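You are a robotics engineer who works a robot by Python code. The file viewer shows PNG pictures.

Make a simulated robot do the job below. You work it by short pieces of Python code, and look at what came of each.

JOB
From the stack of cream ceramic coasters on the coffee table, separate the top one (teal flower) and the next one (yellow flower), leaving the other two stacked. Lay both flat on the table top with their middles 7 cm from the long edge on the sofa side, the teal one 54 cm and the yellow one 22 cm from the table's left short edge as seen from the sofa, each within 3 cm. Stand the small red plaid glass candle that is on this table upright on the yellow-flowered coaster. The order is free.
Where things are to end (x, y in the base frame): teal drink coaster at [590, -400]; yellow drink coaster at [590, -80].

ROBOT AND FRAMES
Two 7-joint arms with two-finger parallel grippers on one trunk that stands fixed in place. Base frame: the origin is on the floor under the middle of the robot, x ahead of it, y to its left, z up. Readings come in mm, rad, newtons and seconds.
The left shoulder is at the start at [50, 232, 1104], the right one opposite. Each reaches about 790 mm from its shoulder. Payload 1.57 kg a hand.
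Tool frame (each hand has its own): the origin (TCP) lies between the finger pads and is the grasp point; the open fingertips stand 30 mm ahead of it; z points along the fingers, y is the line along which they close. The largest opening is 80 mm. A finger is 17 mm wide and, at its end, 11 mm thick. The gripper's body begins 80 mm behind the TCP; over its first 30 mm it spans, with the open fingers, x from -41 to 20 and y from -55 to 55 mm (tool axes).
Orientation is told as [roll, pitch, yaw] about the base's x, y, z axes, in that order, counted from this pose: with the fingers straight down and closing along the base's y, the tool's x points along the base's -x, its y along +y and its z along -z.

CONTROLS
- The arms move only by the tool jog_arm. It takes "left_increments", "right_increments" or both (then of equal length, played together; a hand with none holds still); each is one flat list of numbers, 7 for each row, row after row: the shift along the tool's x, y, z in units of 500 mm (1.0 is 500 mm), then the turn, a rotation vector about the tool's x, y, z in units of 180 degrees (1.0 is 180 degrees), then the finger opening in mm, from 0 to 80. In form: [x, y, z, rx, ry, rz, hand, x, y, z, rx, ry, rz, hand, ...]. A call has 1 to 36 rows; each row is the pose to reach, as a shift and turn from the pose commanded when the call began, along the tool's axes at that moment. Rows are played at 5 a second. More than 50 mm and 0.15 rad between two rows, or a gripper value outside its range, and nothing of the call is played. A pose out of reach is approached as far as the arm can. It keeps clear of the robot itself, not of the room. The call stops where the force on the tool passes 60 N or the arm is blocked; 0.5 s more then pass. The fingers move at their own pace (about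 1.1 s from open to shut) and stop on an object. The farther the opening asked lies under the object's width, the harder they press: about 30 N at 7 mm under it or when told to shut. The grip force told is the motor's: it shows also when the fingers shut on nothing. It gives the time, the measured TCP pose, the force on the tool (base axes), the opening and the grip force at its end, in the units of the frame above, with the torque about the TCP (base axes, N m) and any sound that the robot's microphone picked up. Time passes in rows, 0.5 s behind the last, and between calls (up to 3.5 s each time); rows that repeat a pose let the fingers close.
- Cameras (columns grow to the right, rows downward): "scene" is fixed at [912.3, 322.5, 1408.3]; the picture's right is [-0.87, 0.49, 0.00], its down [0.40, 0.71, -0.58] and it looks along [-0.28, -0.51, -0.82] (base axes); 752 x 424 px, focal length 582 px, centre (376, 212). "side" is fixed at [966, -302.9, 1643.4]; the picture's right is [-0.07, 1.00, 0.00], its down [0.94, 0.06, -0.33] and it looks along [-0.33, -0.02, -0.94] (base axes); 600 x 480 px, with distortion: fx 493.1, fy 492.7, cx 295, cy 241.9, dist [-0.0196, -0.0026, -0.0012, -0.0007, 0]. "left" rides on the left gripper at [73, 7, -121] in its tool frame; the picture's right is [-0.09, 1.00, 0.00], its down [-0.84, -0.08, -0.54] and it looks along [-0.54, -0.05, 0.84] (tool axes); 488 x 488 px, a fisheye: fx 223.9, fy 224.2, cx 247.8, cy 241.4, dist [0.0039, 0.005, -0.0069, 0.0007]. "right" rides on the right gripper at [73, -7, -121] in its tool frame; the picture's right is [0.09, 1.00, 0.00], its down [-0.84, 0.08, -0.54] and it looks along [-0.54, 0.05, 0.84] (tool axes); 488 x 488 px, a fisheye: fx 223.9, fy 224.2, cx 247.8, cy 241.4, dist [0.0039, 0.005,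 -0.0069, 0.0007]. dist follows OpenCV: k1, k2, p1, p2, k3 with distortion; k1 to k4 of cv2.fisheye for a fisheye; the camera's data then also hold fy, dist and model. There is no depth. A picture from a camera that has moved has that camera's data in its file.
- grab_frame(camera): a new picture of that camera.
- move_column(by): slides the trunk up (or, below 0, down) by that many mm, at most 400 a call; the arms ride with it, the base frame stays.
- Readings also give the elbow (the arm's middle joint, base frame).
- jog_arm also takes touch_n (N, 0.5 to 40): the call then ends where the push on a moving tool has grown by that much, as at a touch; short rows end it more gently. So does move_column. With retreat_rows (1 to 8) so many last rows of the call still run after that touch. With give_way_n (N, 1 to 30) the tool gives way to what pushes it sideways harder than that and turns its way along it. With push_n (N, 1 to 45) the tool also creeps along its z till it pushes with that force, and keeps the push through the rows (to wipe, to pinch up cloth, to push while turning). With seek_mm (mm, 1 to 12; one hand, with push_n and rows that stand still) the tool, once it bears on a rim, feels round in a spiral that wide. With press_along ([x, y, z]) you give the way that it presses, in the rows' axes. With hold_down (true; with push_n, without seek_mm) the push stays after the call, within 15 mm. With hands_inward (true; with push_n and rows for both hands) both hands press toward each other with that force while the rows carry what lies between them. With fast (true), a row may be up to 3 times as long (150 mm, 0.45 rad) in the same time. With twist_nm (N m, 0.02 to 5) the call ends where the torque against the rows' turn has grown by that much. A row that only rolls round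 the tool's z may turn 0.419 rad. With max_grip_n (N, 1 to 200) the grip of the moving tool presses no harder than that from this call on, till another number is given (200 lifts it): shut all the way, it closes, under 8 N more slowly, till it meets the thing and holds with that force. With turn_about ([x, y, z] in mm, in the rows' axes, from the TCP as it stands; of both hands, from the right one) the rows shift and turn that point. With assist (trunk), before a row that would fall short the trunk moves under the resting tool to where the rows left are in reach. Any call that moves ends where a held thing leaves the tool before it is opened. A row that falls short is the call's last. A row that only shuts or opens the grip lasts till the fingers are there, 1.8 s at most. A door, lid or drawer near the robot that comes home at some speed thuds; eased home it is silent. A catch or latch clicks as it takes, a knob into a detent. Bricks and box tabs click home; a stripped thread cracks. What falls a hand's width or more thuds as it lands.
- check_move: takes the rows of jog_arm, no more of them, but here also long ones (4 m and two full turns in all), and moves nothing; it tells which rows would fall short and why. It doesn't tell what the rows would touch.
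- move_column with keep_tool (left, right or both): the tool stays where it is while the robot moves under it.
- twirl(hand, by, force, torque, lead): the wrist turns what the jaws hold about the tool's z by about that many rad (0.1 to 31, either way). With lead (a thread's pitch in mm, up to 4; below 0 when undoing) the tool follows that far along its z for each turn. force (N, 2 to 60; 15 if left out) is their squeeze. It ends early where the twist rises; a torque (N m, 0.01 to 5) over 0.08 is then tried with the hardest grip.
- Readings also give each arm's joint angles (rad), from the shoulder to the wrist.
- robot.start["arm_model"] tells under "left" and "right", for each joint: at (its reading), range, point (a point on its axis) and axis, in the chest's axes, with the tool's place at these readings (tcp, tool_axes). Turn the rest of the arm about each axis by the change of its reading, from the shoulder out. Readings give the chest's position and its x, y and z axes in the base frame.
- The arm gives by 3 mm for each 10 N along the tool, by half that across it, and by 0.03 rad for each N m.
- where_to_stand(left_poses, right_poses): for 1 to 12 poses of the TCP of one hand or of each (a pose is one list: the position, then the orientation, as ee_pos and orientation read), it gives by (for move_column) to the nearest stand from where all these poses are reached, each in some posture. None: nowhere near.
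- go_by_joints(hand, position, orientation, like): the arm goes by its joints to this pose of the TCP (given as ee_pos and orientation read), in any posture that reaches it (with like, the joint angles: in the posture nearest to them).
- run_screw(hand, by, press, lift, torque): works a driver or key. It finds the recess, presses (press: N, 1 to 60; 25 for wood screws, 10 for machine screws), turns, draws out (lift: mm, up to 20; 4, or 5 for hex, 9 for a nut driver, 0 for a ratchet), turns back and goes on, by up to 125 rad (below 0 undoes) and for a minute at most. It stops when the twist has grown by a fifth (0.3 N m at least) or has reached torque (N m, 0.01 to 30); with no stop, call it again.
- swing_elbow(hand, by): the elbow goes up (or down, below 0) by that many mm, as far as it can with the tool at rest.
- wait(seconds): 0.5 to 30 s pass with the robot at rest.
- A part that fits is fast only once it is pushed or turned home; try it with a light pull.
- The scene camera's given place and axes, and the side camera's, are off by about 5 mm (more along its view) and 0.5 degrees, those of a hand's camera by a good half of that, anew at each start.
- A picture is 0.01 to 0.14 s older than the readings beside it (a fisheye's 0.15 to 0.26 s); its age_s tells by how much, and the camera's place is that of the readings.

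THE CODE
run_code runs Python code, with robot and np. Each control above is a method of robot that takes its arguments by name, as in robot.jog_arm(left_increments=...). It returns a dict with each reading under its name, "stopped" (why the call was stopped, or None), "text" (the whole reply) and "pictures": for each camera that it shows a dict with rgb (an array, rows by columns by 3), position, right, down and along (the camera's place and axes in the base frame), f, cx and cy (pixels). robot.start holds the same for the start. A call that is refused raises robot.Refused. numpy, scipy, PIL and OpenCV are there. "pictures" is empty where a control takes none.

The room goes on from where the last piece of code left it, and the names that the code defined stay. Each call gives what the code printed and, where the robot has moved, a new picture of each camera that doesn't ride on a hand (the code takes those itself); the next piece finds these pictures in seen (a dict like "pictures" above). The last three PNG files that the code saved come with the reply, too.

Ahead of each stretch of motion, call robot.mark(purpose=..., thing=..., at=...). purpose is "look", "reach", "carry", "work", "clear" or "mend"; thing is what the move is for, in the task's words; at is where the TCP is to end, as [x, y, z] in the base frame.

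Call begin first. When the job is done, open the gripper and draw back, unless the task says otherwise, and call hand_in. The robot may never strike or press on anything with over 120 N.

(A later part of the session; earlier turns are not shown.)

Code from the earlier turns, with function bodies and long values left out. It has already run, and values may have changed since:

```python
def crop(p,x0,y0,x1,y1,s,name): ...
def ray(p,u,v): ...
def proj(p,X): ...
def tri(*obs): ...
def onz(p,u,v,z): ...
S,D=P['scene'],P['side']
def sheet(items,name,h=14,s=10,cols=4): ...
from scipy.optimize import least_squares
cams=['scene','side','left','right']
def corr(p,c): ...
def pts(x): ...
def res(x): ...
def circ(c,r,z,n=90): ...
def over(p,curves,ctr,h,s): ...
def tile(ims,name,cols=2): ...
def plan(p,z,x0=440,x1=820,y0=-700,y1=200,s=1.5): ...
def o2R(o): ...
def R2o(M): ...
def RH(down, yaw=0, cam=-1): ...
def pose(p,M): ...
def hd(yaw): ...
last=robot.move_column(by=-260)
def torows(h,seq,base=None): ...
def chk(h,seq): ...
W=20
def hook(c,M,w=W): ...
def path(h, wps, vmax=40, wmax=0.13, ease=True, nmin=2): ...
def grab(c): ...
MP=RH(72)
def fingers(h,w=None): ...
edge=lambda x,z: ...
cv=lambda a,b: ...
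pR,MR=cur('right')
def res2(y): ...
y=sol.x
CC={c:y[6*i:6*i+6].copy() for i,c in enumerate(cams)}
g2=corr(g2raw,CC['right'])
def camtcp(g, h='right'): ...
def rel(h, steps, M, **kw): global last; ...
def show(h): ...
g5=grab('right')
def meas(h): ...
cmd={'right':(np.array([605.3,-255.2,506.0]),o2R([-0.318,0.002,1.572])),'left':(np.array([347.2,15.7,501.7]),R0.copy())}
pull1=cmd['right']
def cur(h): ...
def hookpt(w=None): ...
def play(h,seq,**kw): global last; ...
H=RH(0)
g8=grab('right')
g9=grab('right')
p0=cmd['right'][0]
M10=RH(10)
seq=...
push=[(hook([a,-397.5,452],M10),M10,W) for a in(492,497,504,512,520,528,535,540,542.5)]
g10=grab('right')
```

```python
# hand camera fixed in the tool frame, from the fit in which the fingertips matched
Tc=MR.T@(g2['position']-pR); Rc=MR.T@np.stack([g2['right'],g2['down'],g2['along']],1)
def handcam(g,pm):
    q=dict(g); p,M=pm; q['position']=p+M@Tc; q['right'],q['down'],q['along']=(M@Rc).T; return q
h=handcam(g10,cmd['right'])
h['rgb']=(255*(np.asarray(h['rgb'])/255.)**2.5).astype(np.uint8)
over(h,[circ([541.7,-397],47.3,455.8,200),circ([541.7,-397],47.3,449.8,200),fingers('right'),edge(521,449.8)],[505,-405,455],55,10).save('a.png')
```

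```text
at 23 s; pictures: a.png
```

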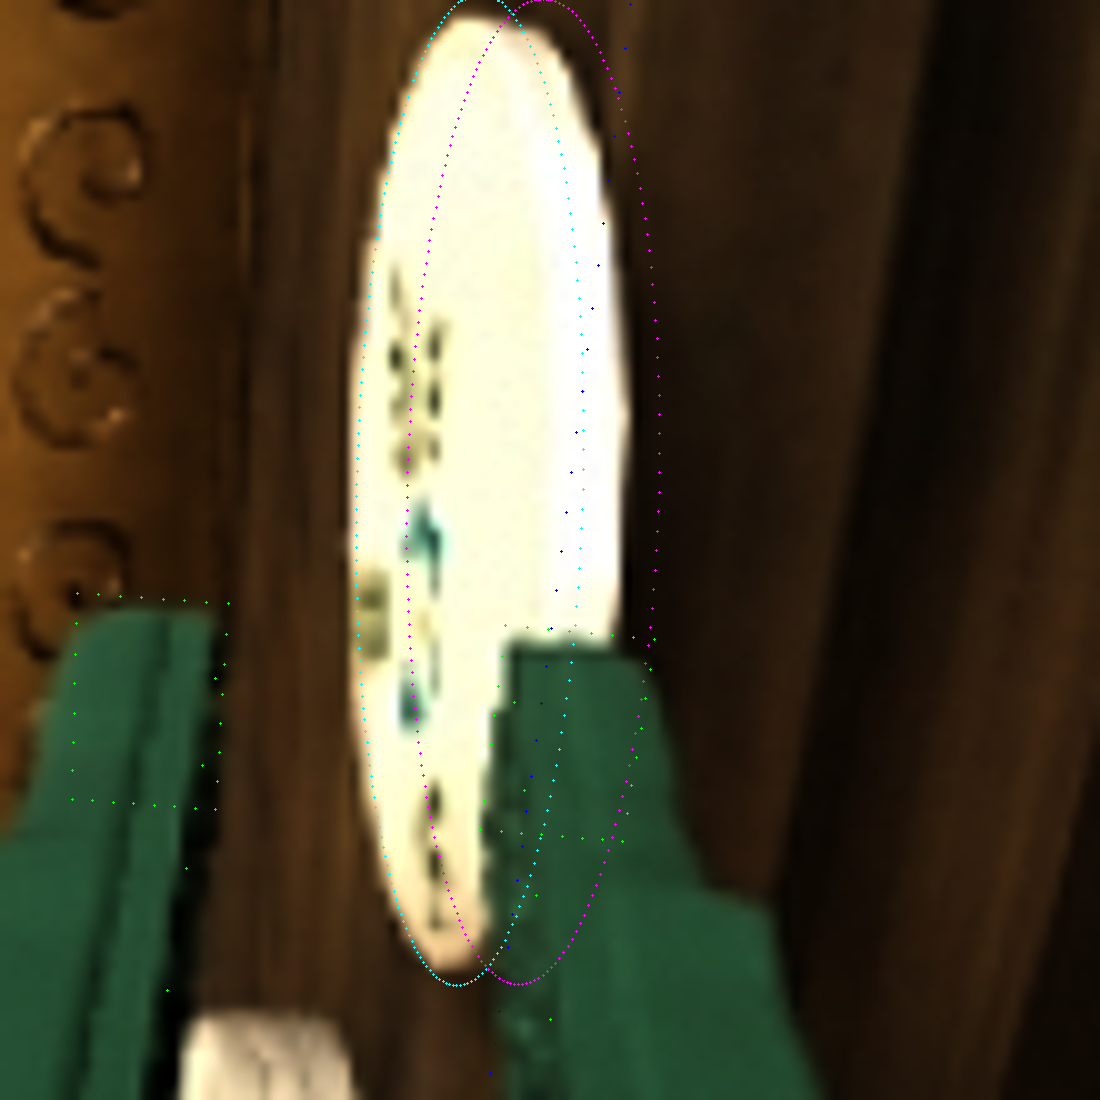

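```python
push=[(hook([a,-397.5,453],M10),M10,W) for a in(492,497,502,507,512,517,522,527,532,537,541,543.5)]
robot.mark(purpose='work',thing='teal drink coaster',at=list(map(float,push[-1][0])))
play('right',push,touch_n=8); print(hookpt())
g11=grab('right')
over(handcam(g11,cmd['right']),[circ([590,-397],46,456.5),edge(521,450.5)],[545,-398,455],90,6).save('a.png')
```

```text
12 rows time: 25.8 | right_ee_pos: [519.0, -396.1, 477.5] | right_orientation: [-1.402, -0.002, 1.571] | right_contact_force: [0.1, 0.9, -0.1] | right_ft_torque: [0.01, -0.02, 0.01] | right_gripper_width: 20.2 | right_grasp_force: 0.0 | right_joint angles: [0.166, 0.866, -0.827, 1.279, -1.632, -0.557, 1.105] | right_elbow: [97.2, -447.2, 695.8] | right joints allow a turn about the tool's z of: [1.92, -4.712] | chest position: [-0.1, -0.1, 892.5]
cmd [ 517.602 -397.5    478.89 ] [-1.396  0.     1.571]
[ 545.029 -396.043  451.66 ]
at 26 s; pictures: scene, side, a.png
```

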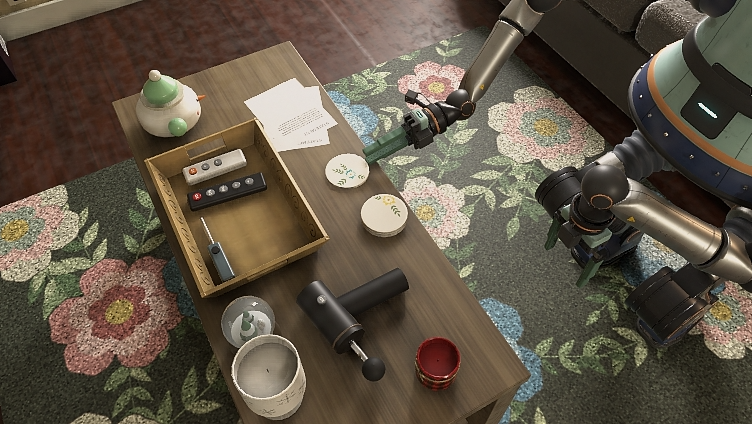

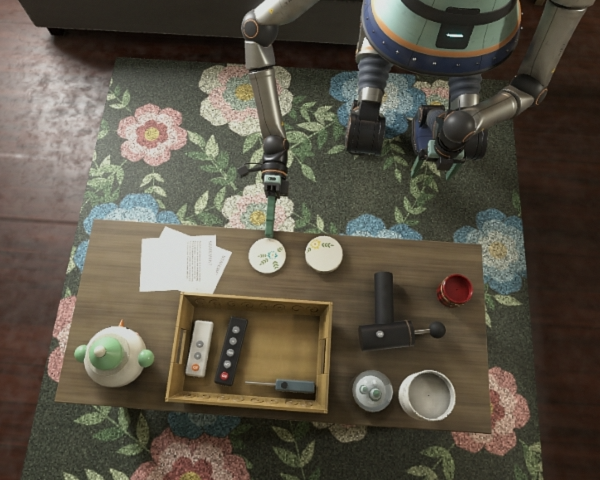

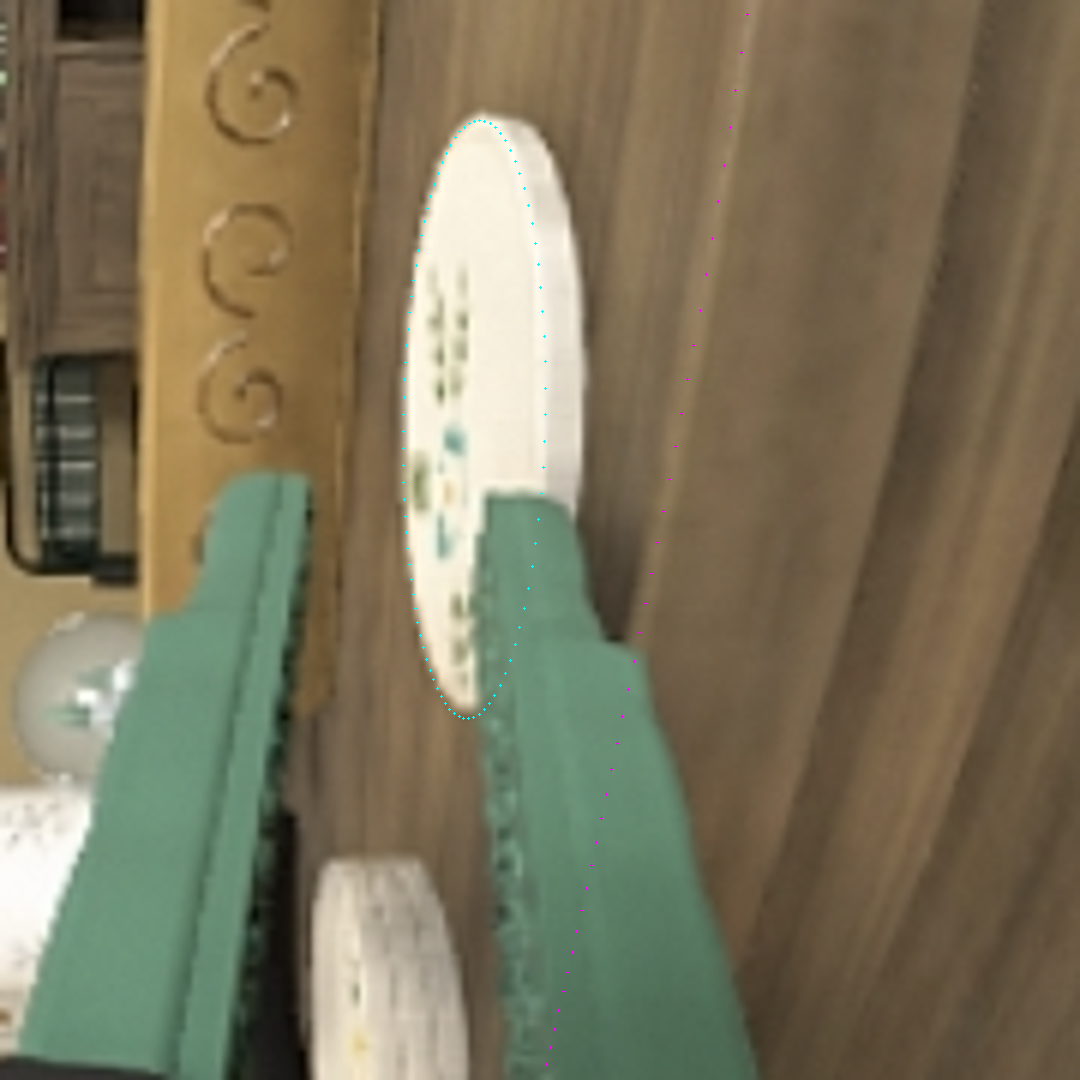

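```python
tgt=hook([635,-256,474],MP)
wps=[(hook([538,-396,466],RH(13)),RH(13),W),(hook([570,-335,500],RH(38)),RH(38),W),(hook([628,-264,492],RH(66)),RH(66),W),(tgt,MP,W)]
seq=path('right',wps)
for yaw in(15,20,25):
    Hy=RH(0,yaw); c=np.array([579,-76,452.8])-hd(yaw)*(41/np.cos(np.radians(yaw))); pt=c-56*hd(yaw)
    rest=[(hook([595,-256,464],MP),MP,W),(hook([548,-256,492],RH(42)),RH(42),W),([452,-256,465],H,W),([488,-256,465],H,W),([487,-256,483],H,W),(pt+[0,0,20],Hy,W),(pt,Hy,W),(pt-31*hd(yaw),Hy,W),(pt-27*hd(yaw)+[0,0,26],RH(10,yaw),W),(pt+28*hd(yaw)+[0,0,26],RH(10,yaw),W)]
    print(yaw,pt,chk('right',seq+rest))
robot.mark(purpose='reach',thing='yellow drink coaster',at=list(map(float,tgt)))
play('right',seq); print(hookpt())
g12=grab('right')
over(handcam(g12,cmd['right']),[circ([581,-255.5],46,468),fingers('right'),edge(521,450.5)],[600,-256,468],100,5).save('a.png')
over(handcam(g5,pull1),[circ([581,-255.5],46,468),circ([546,-255.5],46,474),edge(521,450.5)],[570,-256,468],100,5).save('b.png')
```

```text
15 [ 483.908 -101.48   452.8  ] every row is in reach
20 [ 485.377 -110.076  452.8  ] every row is in reach
25 [ 487.247 -118.785  452.8  ] every row is in reach
10 rows time: 28.2 | right_ee_pos: [646.5, -255.2, 508.1] | right_orientation: [-0.313, -0.004, 1.573] | right_contact_force: [-0.2, -0.2, 0.5] | right_ft_torque: [-0.02, 0.01, 0.01] | right_gripper_width: 20.2 | right_grasp_force: 0.1 | right_joint angles: [1.171, 0.344, -1.356, 0.628, 1.19, -1.012, -1.255] | right_elbow: [313.9, -314.4, 785.0] | right joints allow a turn about the tool's z of: [4.363, -1.745] | chest position: [-0.1, -0.1, 892.5]
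cmd [ 645.702 -256.     509.021] [-0.314  0.     1.571]
[ 635.662 -255.084  473.061]
at 28 s; pictures: scene, side, a.png, b.png
```

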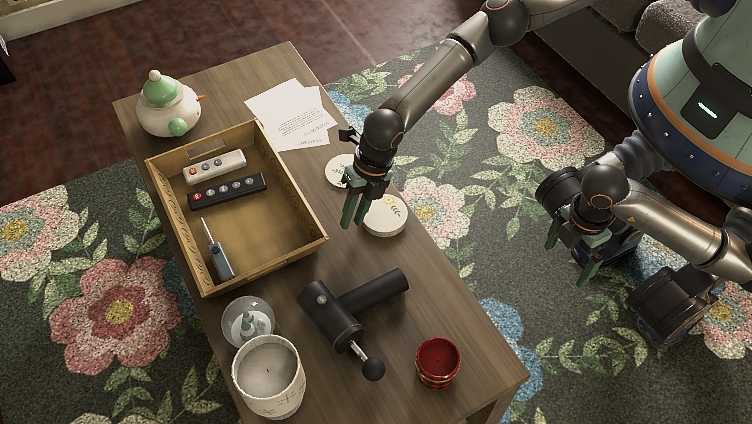

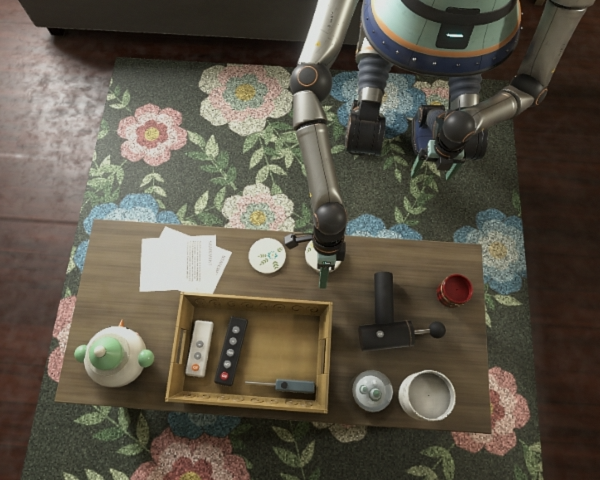

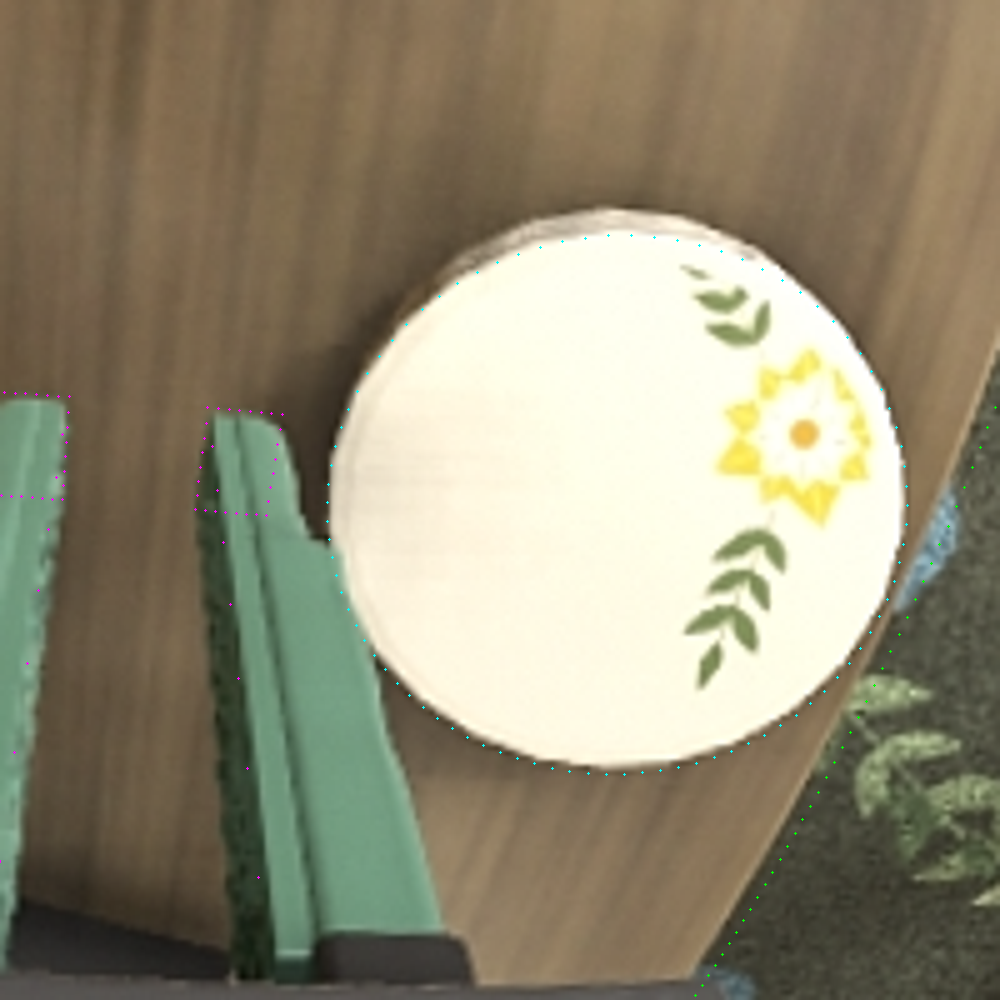

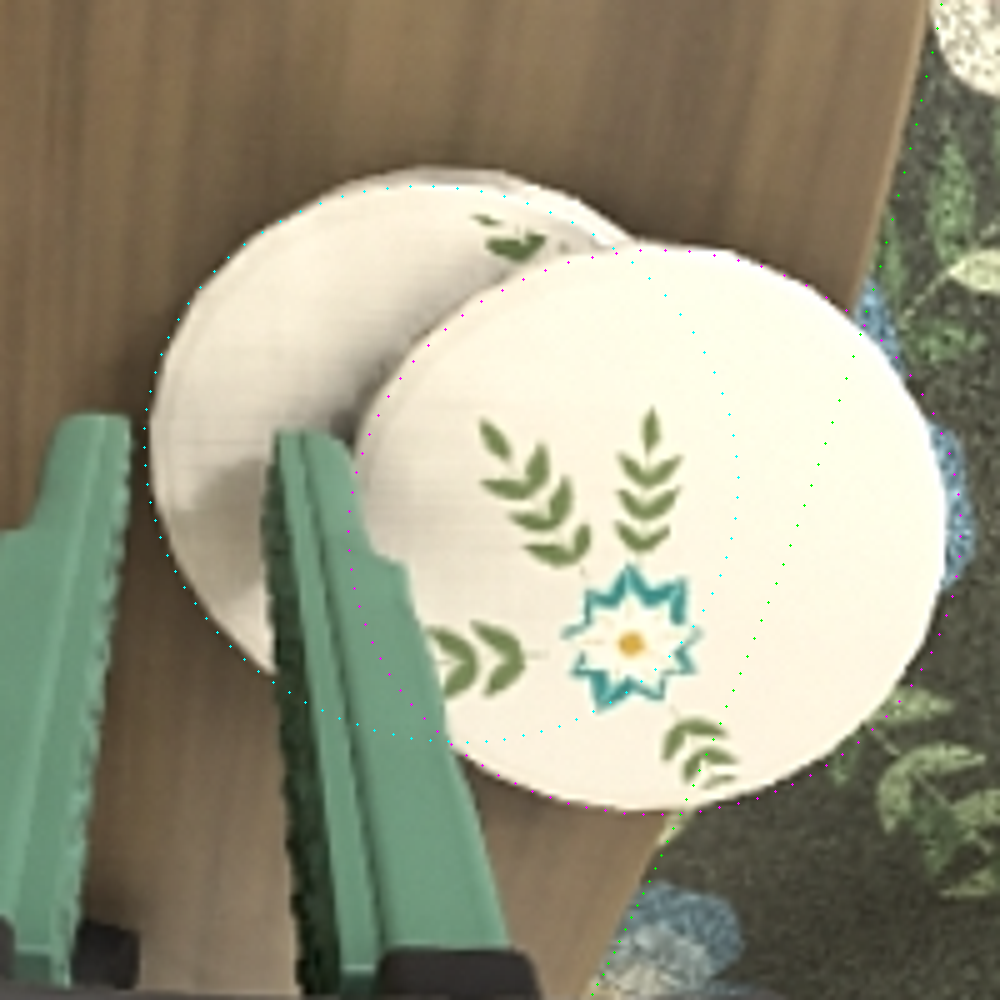

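```python
zh=465.2
seq=[(hook(c,MP),MP,W) for c in[[635,-256,470],[634.5,-256,466.3]]+[[a,-256,zh] for a in(632,628.5,624,619,614,609,604,599.5,596,594.5)]]
robot.mark(purpose='work',thing='yellow drink coaster',at=list(map(float,seq[-1][0])))
play('right',seq); print(hookpt())
g13=grab('right')
over(handcam(g13,cmd['right']),[circ([581,-255.5],46,462),circ([546,-255.5],46,468),edge(521,450.5)],[570,-256,462],100,5).save('a.png')
```

```text
12 rows time: 31.1 | right_ee_pos: [604.6, -256.2, 500.6] | right_orientation: [-0.316, -0.003, 1.572] | right_contact_force: [0.3, -0.4, 0.3] | right_ft_torque: [-0.01, -0.04, 0.0] | right_gripper_width: 20.2 | right_grasp_force: 0.0 | right_joint angles: [1.126, 0.536, -1.424, 1.007, 1.122, -1.023, -1.023] | right_elbow: [287.1, -367.4, 783.6] | right joints allow a turn about the tool's z of: [5.061, -1.92] | chest position: [-0.1, -0.3, 892.4]
cmd [ 605.202 -256.     500.221] [-0.314  0.     1.571]
[ 593.868 -256.108  465.528]
at 31 s; pictures: scene, side, a.png
```

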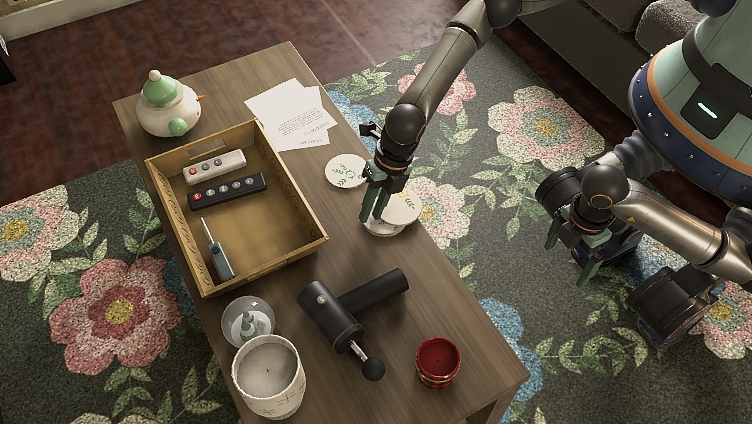

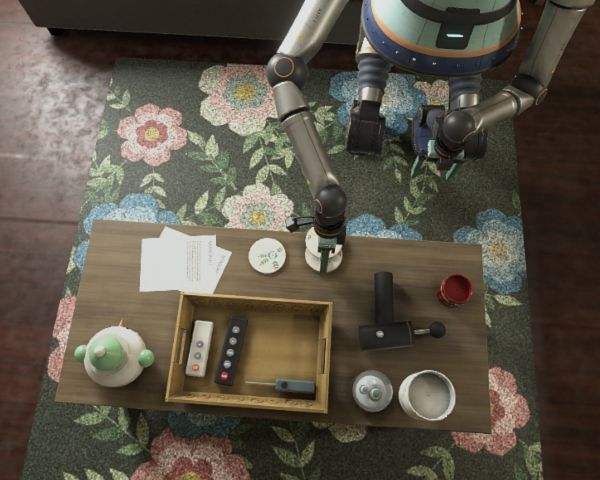

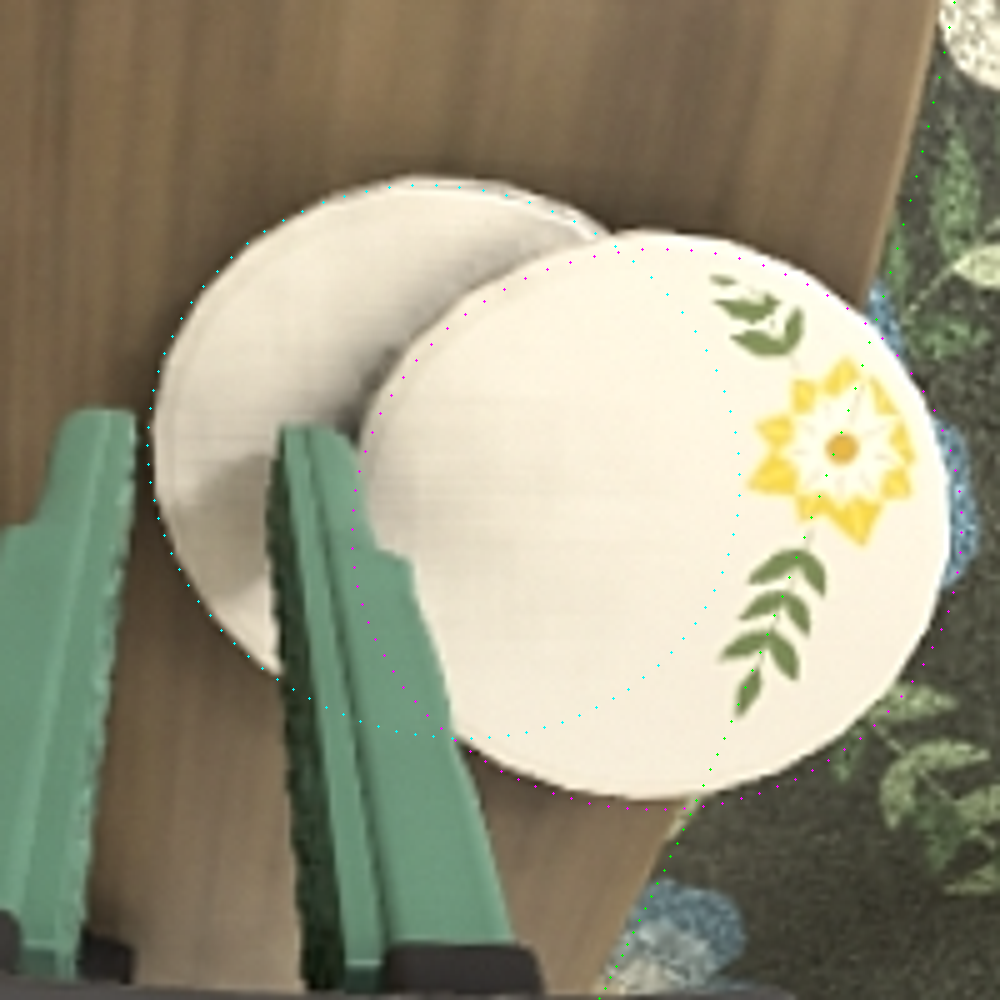

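```python
wps=[(hook([597,-256,478],RH(70)),RH(70),W),(hook([548,-257,492],RH(42)),RH(42),W),(hook([490,-257.5,476],RH(15)),RH(15),W),([455,-257.5,465.3],H,W)]
seq=path('right',wps); print(chk('right',seq))
robot.mark(purpose='reach',thing='yellow drink coaster',at=[487.5,-257.5,465.3])
play('right',seq)
g14=grab('right')
over(handcam(g14,cmd['right']),[circ([546.5,-257.5],46,468.3),circ([546.5,-257.5],46,462.3),circ([581,-255.5],46,450.3),edge(521,450.3)],[500,-257,465],90,6).save('a.png')
```

```text
every row is in reach
11 rows time: 33.6 | right_ee_pos: [454.3, -257.1, 464.6] | right_orientation: [-1.574, -0.001, 1.574] | right_contact_force: [-0.1, 0.4, -0.6] | right_ft_torque: [0.01, 0.01, 0.0] | right_gripper_width: 20.2 | right_grasp_force: 0.1 | right_joint angles: [0.309, 0.726, -1.386, 1.388, -1.401, -1.148, 0.852] | right_elbow: [126.1, -412.7, 670.6] | right joints allow a turn about the tool's z of: [2.094, -3.84] | chest position: [-0.1, -0.3, 892.9]
cmd [ 455.  -257.5  465.3] [-1.571  0.     1.571]
at 34 s; pictures: scene, side, a.png
```

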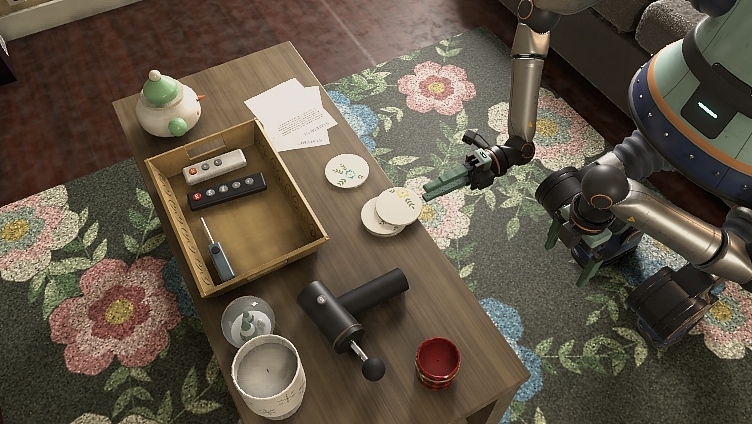

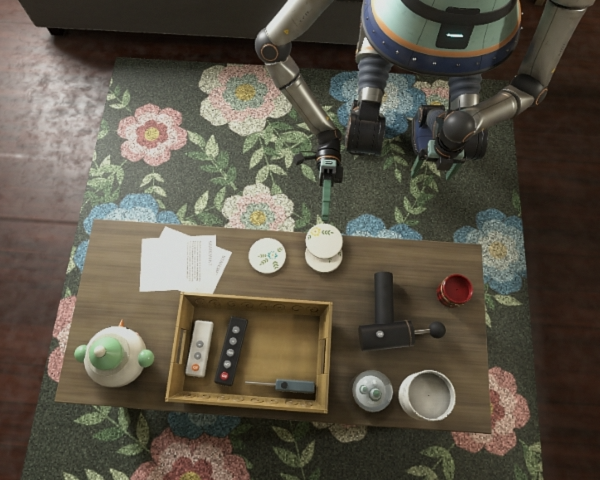

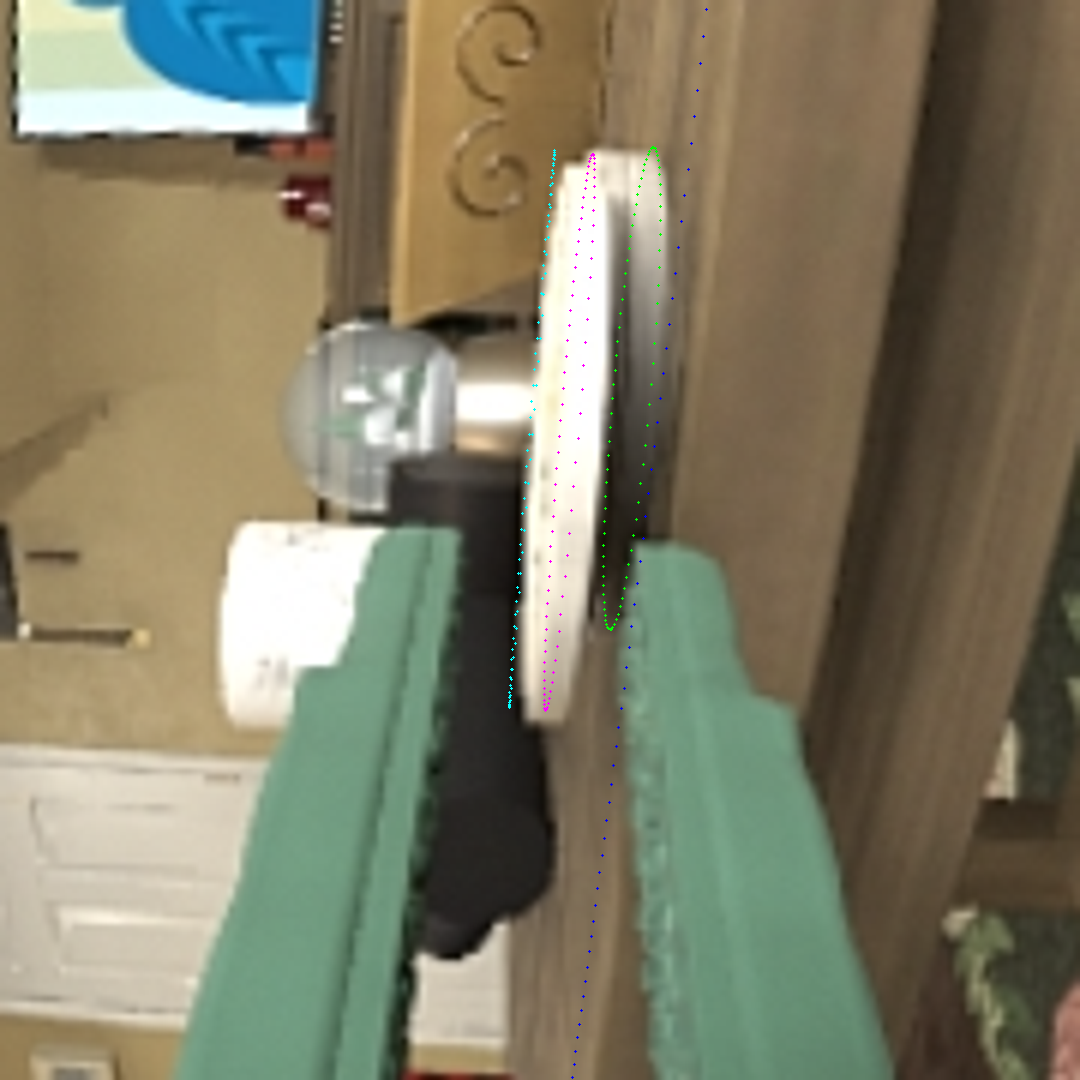

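```python
g14=grab('right'); print(g14['age_s'],g14['position'],handcam(g14,cmd['right'])['position'])
over(handcam(g14,cmd['right']),[circ([546.5,-257.5],46,468.3),circ([546.5,-257.5],46,462.3),circ([581,-255.5],46,450.3),edge(521,450.3)],[500,-257,465],90,6).save('a.png')
```

```text
0.216 [ 334.125 -330.653  468.232] [ 335.45  -330.293  469.49 ]
at 34 s; pictures: a.png
```

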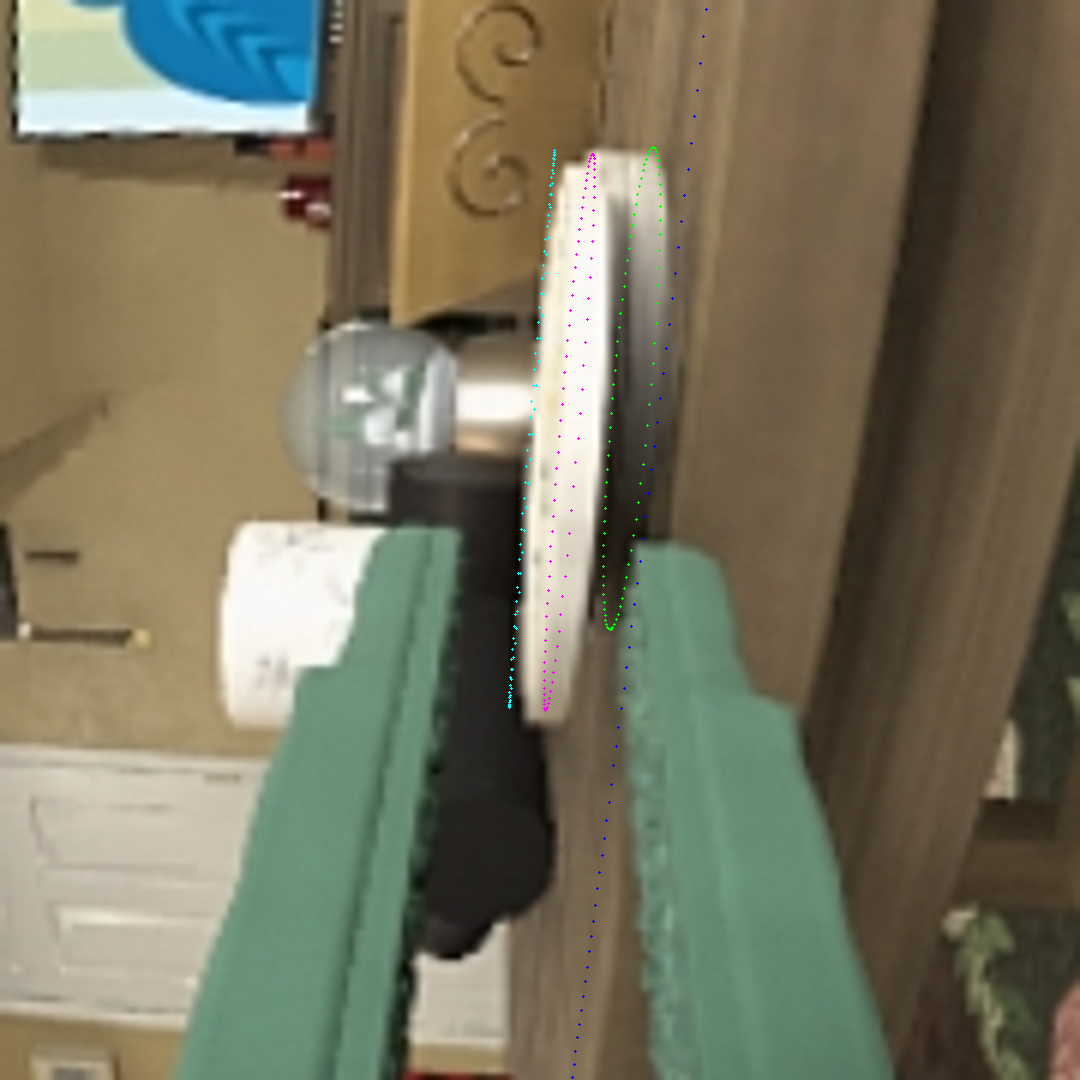

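```python
seq=[(np.array([a,-257.5,465.2]),H,W) for a in(460,465,470,475,480,484,486.7,487.8)]
play('right',seq,touch_n=5)
g15=grab('right')
over(handcam(g15,cmd['right']),[circ([546.5,-257.5],46,468.3),circ([546.5,-257.5],46,462.3),circ([581,-255.5],46,450.3),edge(521,450.3)],[510,-257,465],90,6).save('a.png')
```

```text
8 rows time: 35.4 | right_ee_pos: [487.5, -255.5, 464.2] | right_orientation: [-1.569, 0.002, 1.572] | right_contact_force: [0.1, 0.4, -0.9] | right_ft_torque: [-0.03, 0.01, -0.02] | right_gripper_width: 20.2 | right_grasp_force: 0.2 | right_joint angles: [0.368, 0.679, -1.367, 1.302, -1.388, -1.08, 0.871] | right_elbow: [141.9, -399.8, 671.3] | right joints allow a turn about the tool's z of: [2.094, -3.84] | chest position: [-0.1, -0.3, 892.9]
cmd [ 487.8 -257.5  465.2] [-1.571  0.     1.571]
at 35 s; pictures: scene, side, a.png
```

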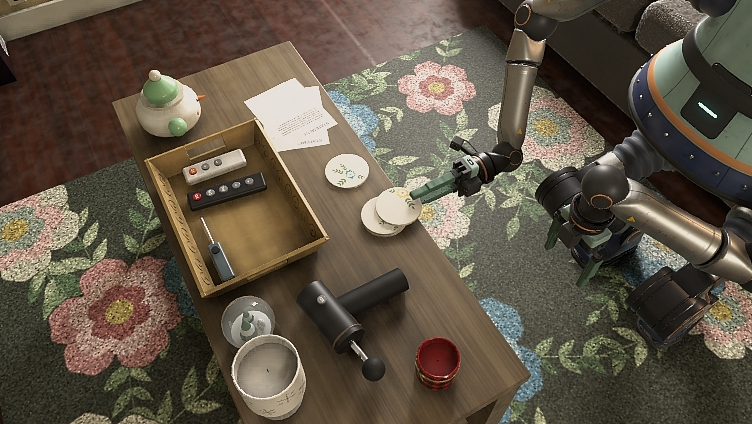

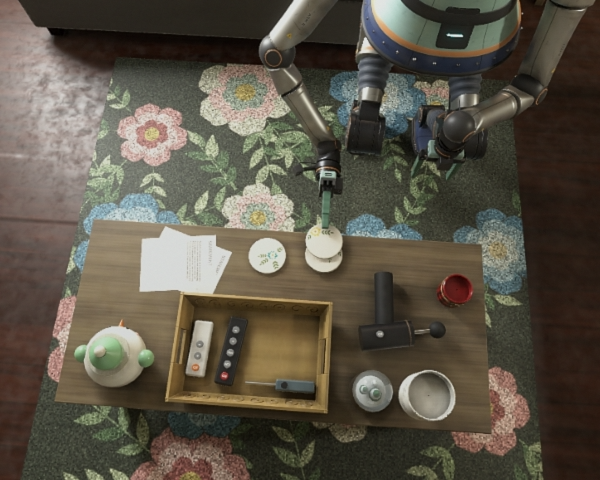

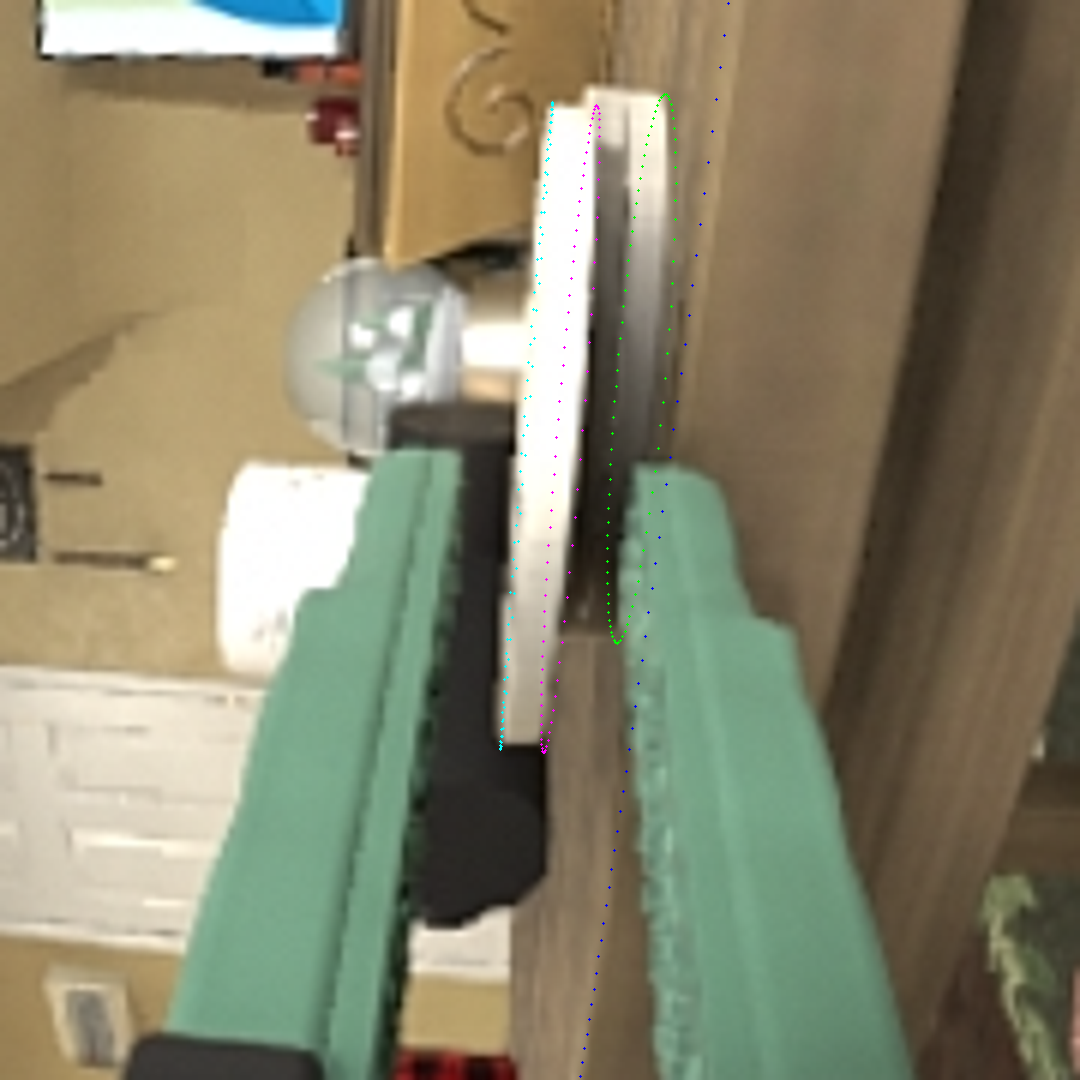

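```python
play('right',[(cmd['right'][0],H,0)])
assert 3<last['right_gripper_width']<8
yaw=20; Hy=RH(0,yaw)
robot.mark(purpose='carry',thing='yellow drink coaster',at=[485.4,-110,453])
seq=[(np.array(p,float),RH(0,a),0) for p,a in(([487.8,-257.5,469],0),([487.5,-256,475],0),([487,-245,481],1.5),([486.5,-221,483],5),([486,-190,483],9),([485.5,-160,481],13),([485.4,-134,475],16.5),([485.4,-117,467],19),([485.4,-111,461],19.9),([485.4,-110,458.5],20))]
print(chk('right',seq))
play('right',seq)
g16=grab('right')
over(handcam(g16,cmd['right']),[edge(521,450.3)],[510,-100,458],90,6).save('a.png')
```

```text
1 rows time: 36.2 | right_ee_pos: [487.6, -255.5, 464.4] | right_orientation: [-1.57, 0.0, 1.572] | right_contact_force: [0.6, 0.5, 0.4] | right_mean force: [0.02, -0.2, 0.42] | right_ft_torque: [0.03, -0.07, 0.0] | right_gripper_width: 5.0 | right_grasp_force: 29.8 | right_joint angles: [0.368, 0.679, -1.367, 1.3, -1.389, -1.082, 0.873] | right_elbow: [141.9, -399.8, 671.3] | right joints allow a turn about the tool's z of: [2.094, -3.84] | chest position: [-0.1, -0.3, 892.9]
cmd [ 487.8 -257.5  465.2] [-1.571  0.     1.571]
every row is in reach
10 rows time: 38.5 | right_ee_pos: [483.6, -108.5, 458.7] | right_orientation: [-1.573, -0.002, 1.923] | right_contact_force: [0.7, -0.3, -0.6] | right_ft_torque: [-0.03, 0.03, 0.01] | right_gripper_width: 5.0 | right_grasp_force: 29.8 | right_joint angles: [0.466, 0.496, -1.51, 1.222, -1.567, -0.939, 0.923] | right_elbow: [172.5, -352.1, 654.1] | right joints allow a turn about the tool's z of: [2.094, -3.84] | chest position: [-0.7, 0.4, 893.8]
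cmd [ 485.4 -110.   458.5] [-1.571  0.     1.92 ]
at 39 s; pictures: scene, side, a.png
```

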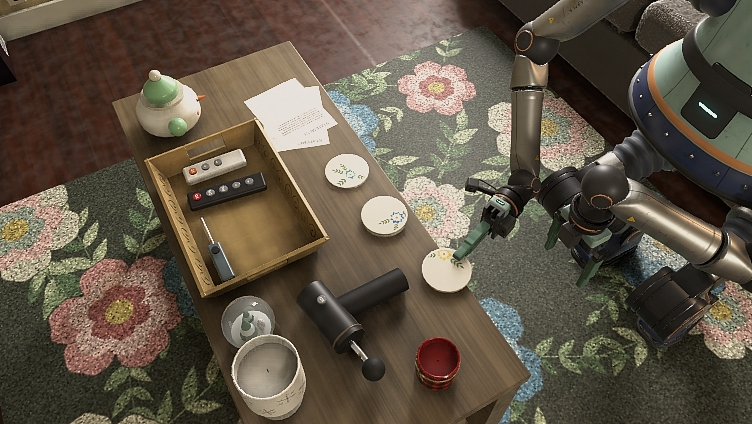

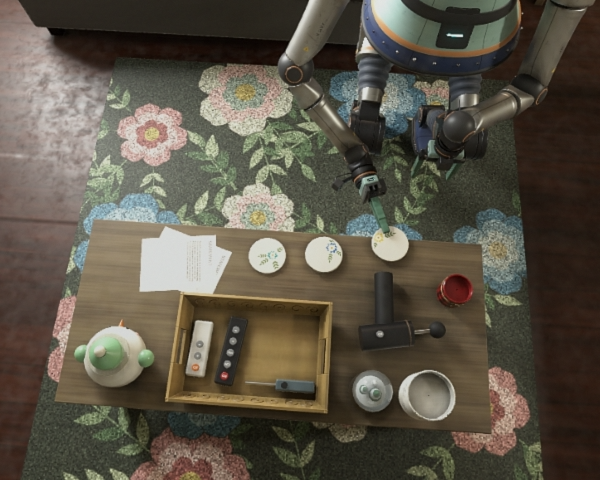

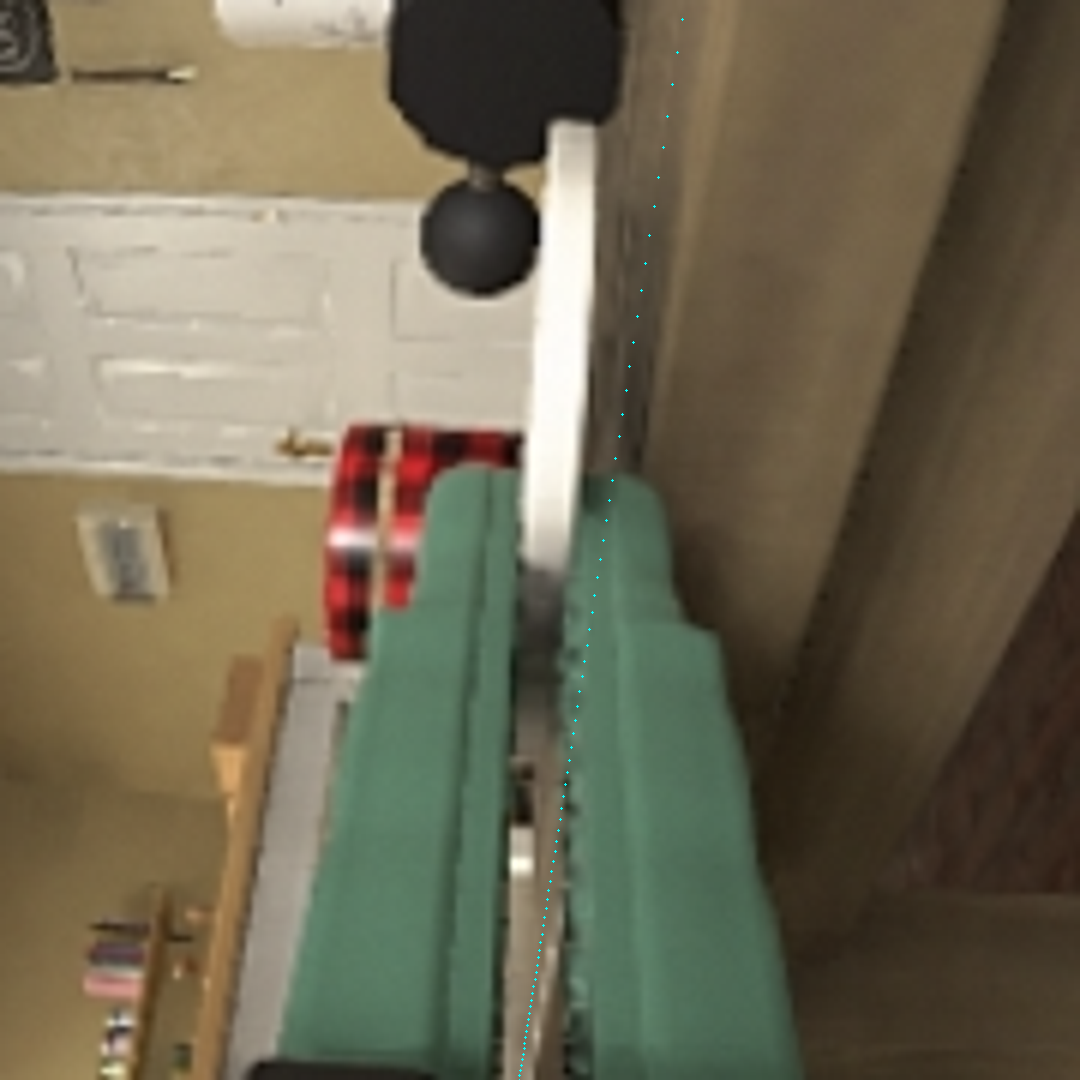

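```python
zs=(457,455.6,454.5,453.6,452.8,452,451.2,450.4,449.6,448.8)
seq=[(np.array([485.4,-110,z]),Hy,0) for z in zs]
play('right',seq,touch_n=2.5)
g17=grab('right')
over(g17,[],[510,-100,453],90,6).save('a.png')
```

```text
10 rows time: 40.8 | right_ee_pos: [484.0, -109.0, 453.0] | right_orientation: [-1.575, -0.001, 1.924] | right_contact_force: [-0.2, 0.4, 0.5] | right_ft_torque: [0.05, -0.09, 0.0] | right_gripper_width: 5.0 | right_grasp_force: 29.7 | right_joint angles: [0.464, 0.478, -1.517, 1.18, -1.585, -0.949, 0.956] | right_elbow: [170.6, -351.4, 653.0] | right joints allow a turn about the tool's z of: [1.92, -3.84] | chest position: [-0.7, 0.4, 893.8] | stopped in row 9 (right hand): the force on the tool changed by as much as was asked; the commanded pose now lies on the row's line, as far along as the tool got
cmd [ 484. -109.  453.] [-1.571  0.     1.92 ]
at 41 s; pictures: scene, side, a.png
```

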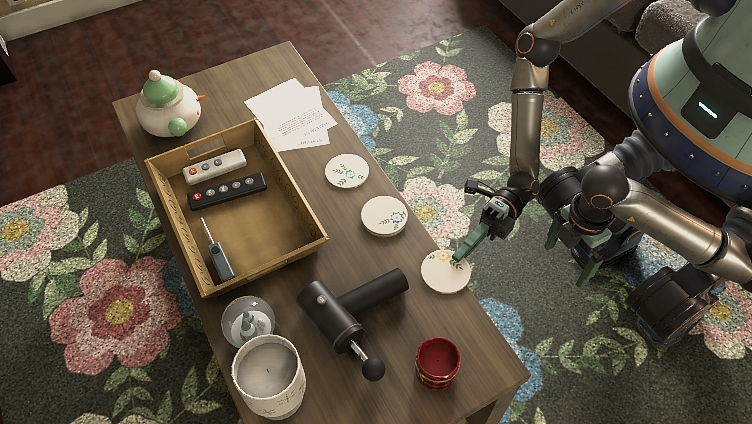

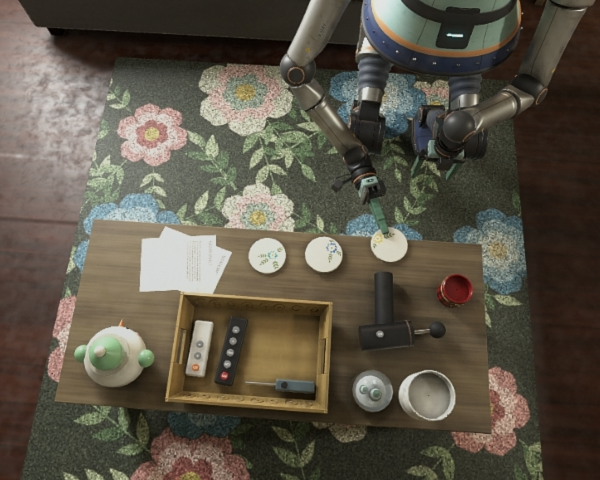

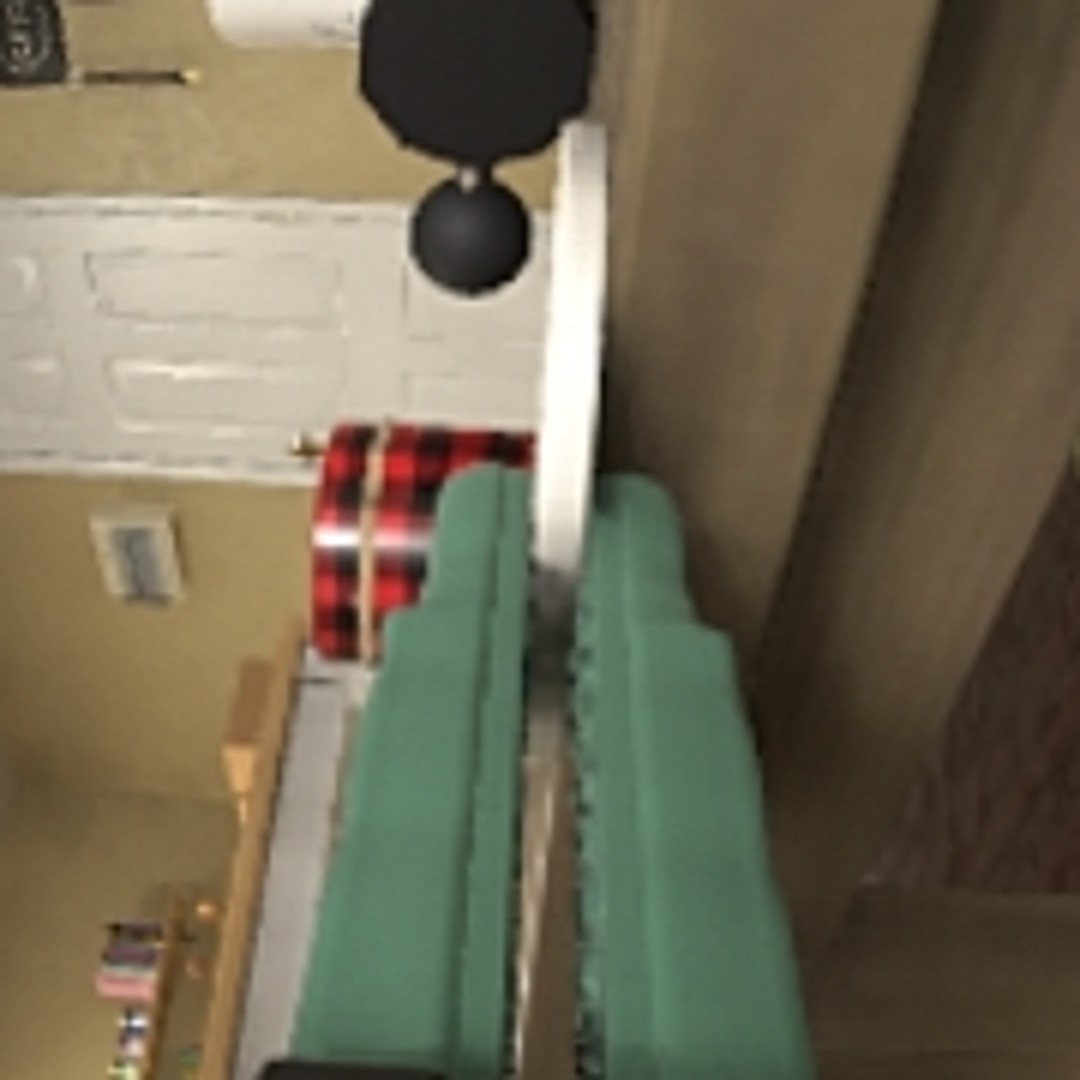

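```python
# refit the fixed cameras with the touched heights and the placed coasters
def res3(z):
    r=list(res(z[:45])); d=pts(z[:45])
    r+=[(z[28]-450)/.7,(z[32]-474)/.7,(z[24]-521.5)/1.0]
    for c,Pp,uv in((0,S,(384.1,210.7)),(1,D,(323.6,252.3))): r+=list((proj(corr(Pp,z[6*c:6*c+6]),[581,-255.5,474])[0]-uv)/.5)
    r+=list((z[18:21]-CC['right'][:3])/1.)
    return np.array(r)
s3=least_squares(res3,y[:45],x_scale='jac'); z3=s3.x; print(z3[:24].reshape(4,6),z3[24:33],np.abs(s3.fun).max())
for i,c in enumerate(cams[:3]): CC[c]=z3[6*i:6*i+6].copy()
def F(c): return corr(seen[c],CC[c])
def ring_x(xx,yy,zz,r):
    a=np.linspace(0,2*np.pi,40); return np.stack([np.full(40,xx),yy+r*np.cos(a),zz+r*np.sin(a)],1)
cur_=[circ([540.8,-90],46,456),ring_x(625,-110,472.5,22.5),circ([579,-76],46,456),edge(521.5,450)]
tile([over(F(c),cur_,[580,-90,456],60,6) for c in('scene','side')]+[over(handcam(g15,(np.array([487.8,-257.5,465.2]),H)),cur_[1:2],[625,-110,472],45,8),over(handcam(g17,(np.array([485.4,-110,453]),Hy)),cur_[1:2],[625,-110,472],45,8)],'a.png')
```

```text
[[ 2.491 -3.765 -1.767 -0.002 -0.008  0.002]
 [ 1.233 -1.908 10.286  0.     0.001 -0.001]
 [ 0.762  1.633 -0.208 -0.002  0.002 -0.002]
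 [ 1.902 -0.309 -0.106 -0.003 -0.003  0.004]] [ 521.803  975.444 -855.449  144.155  449.266    8.704  577.726 -242.742  473.824] 1.7143675183786904
at 41 s; pictures: a.png
```

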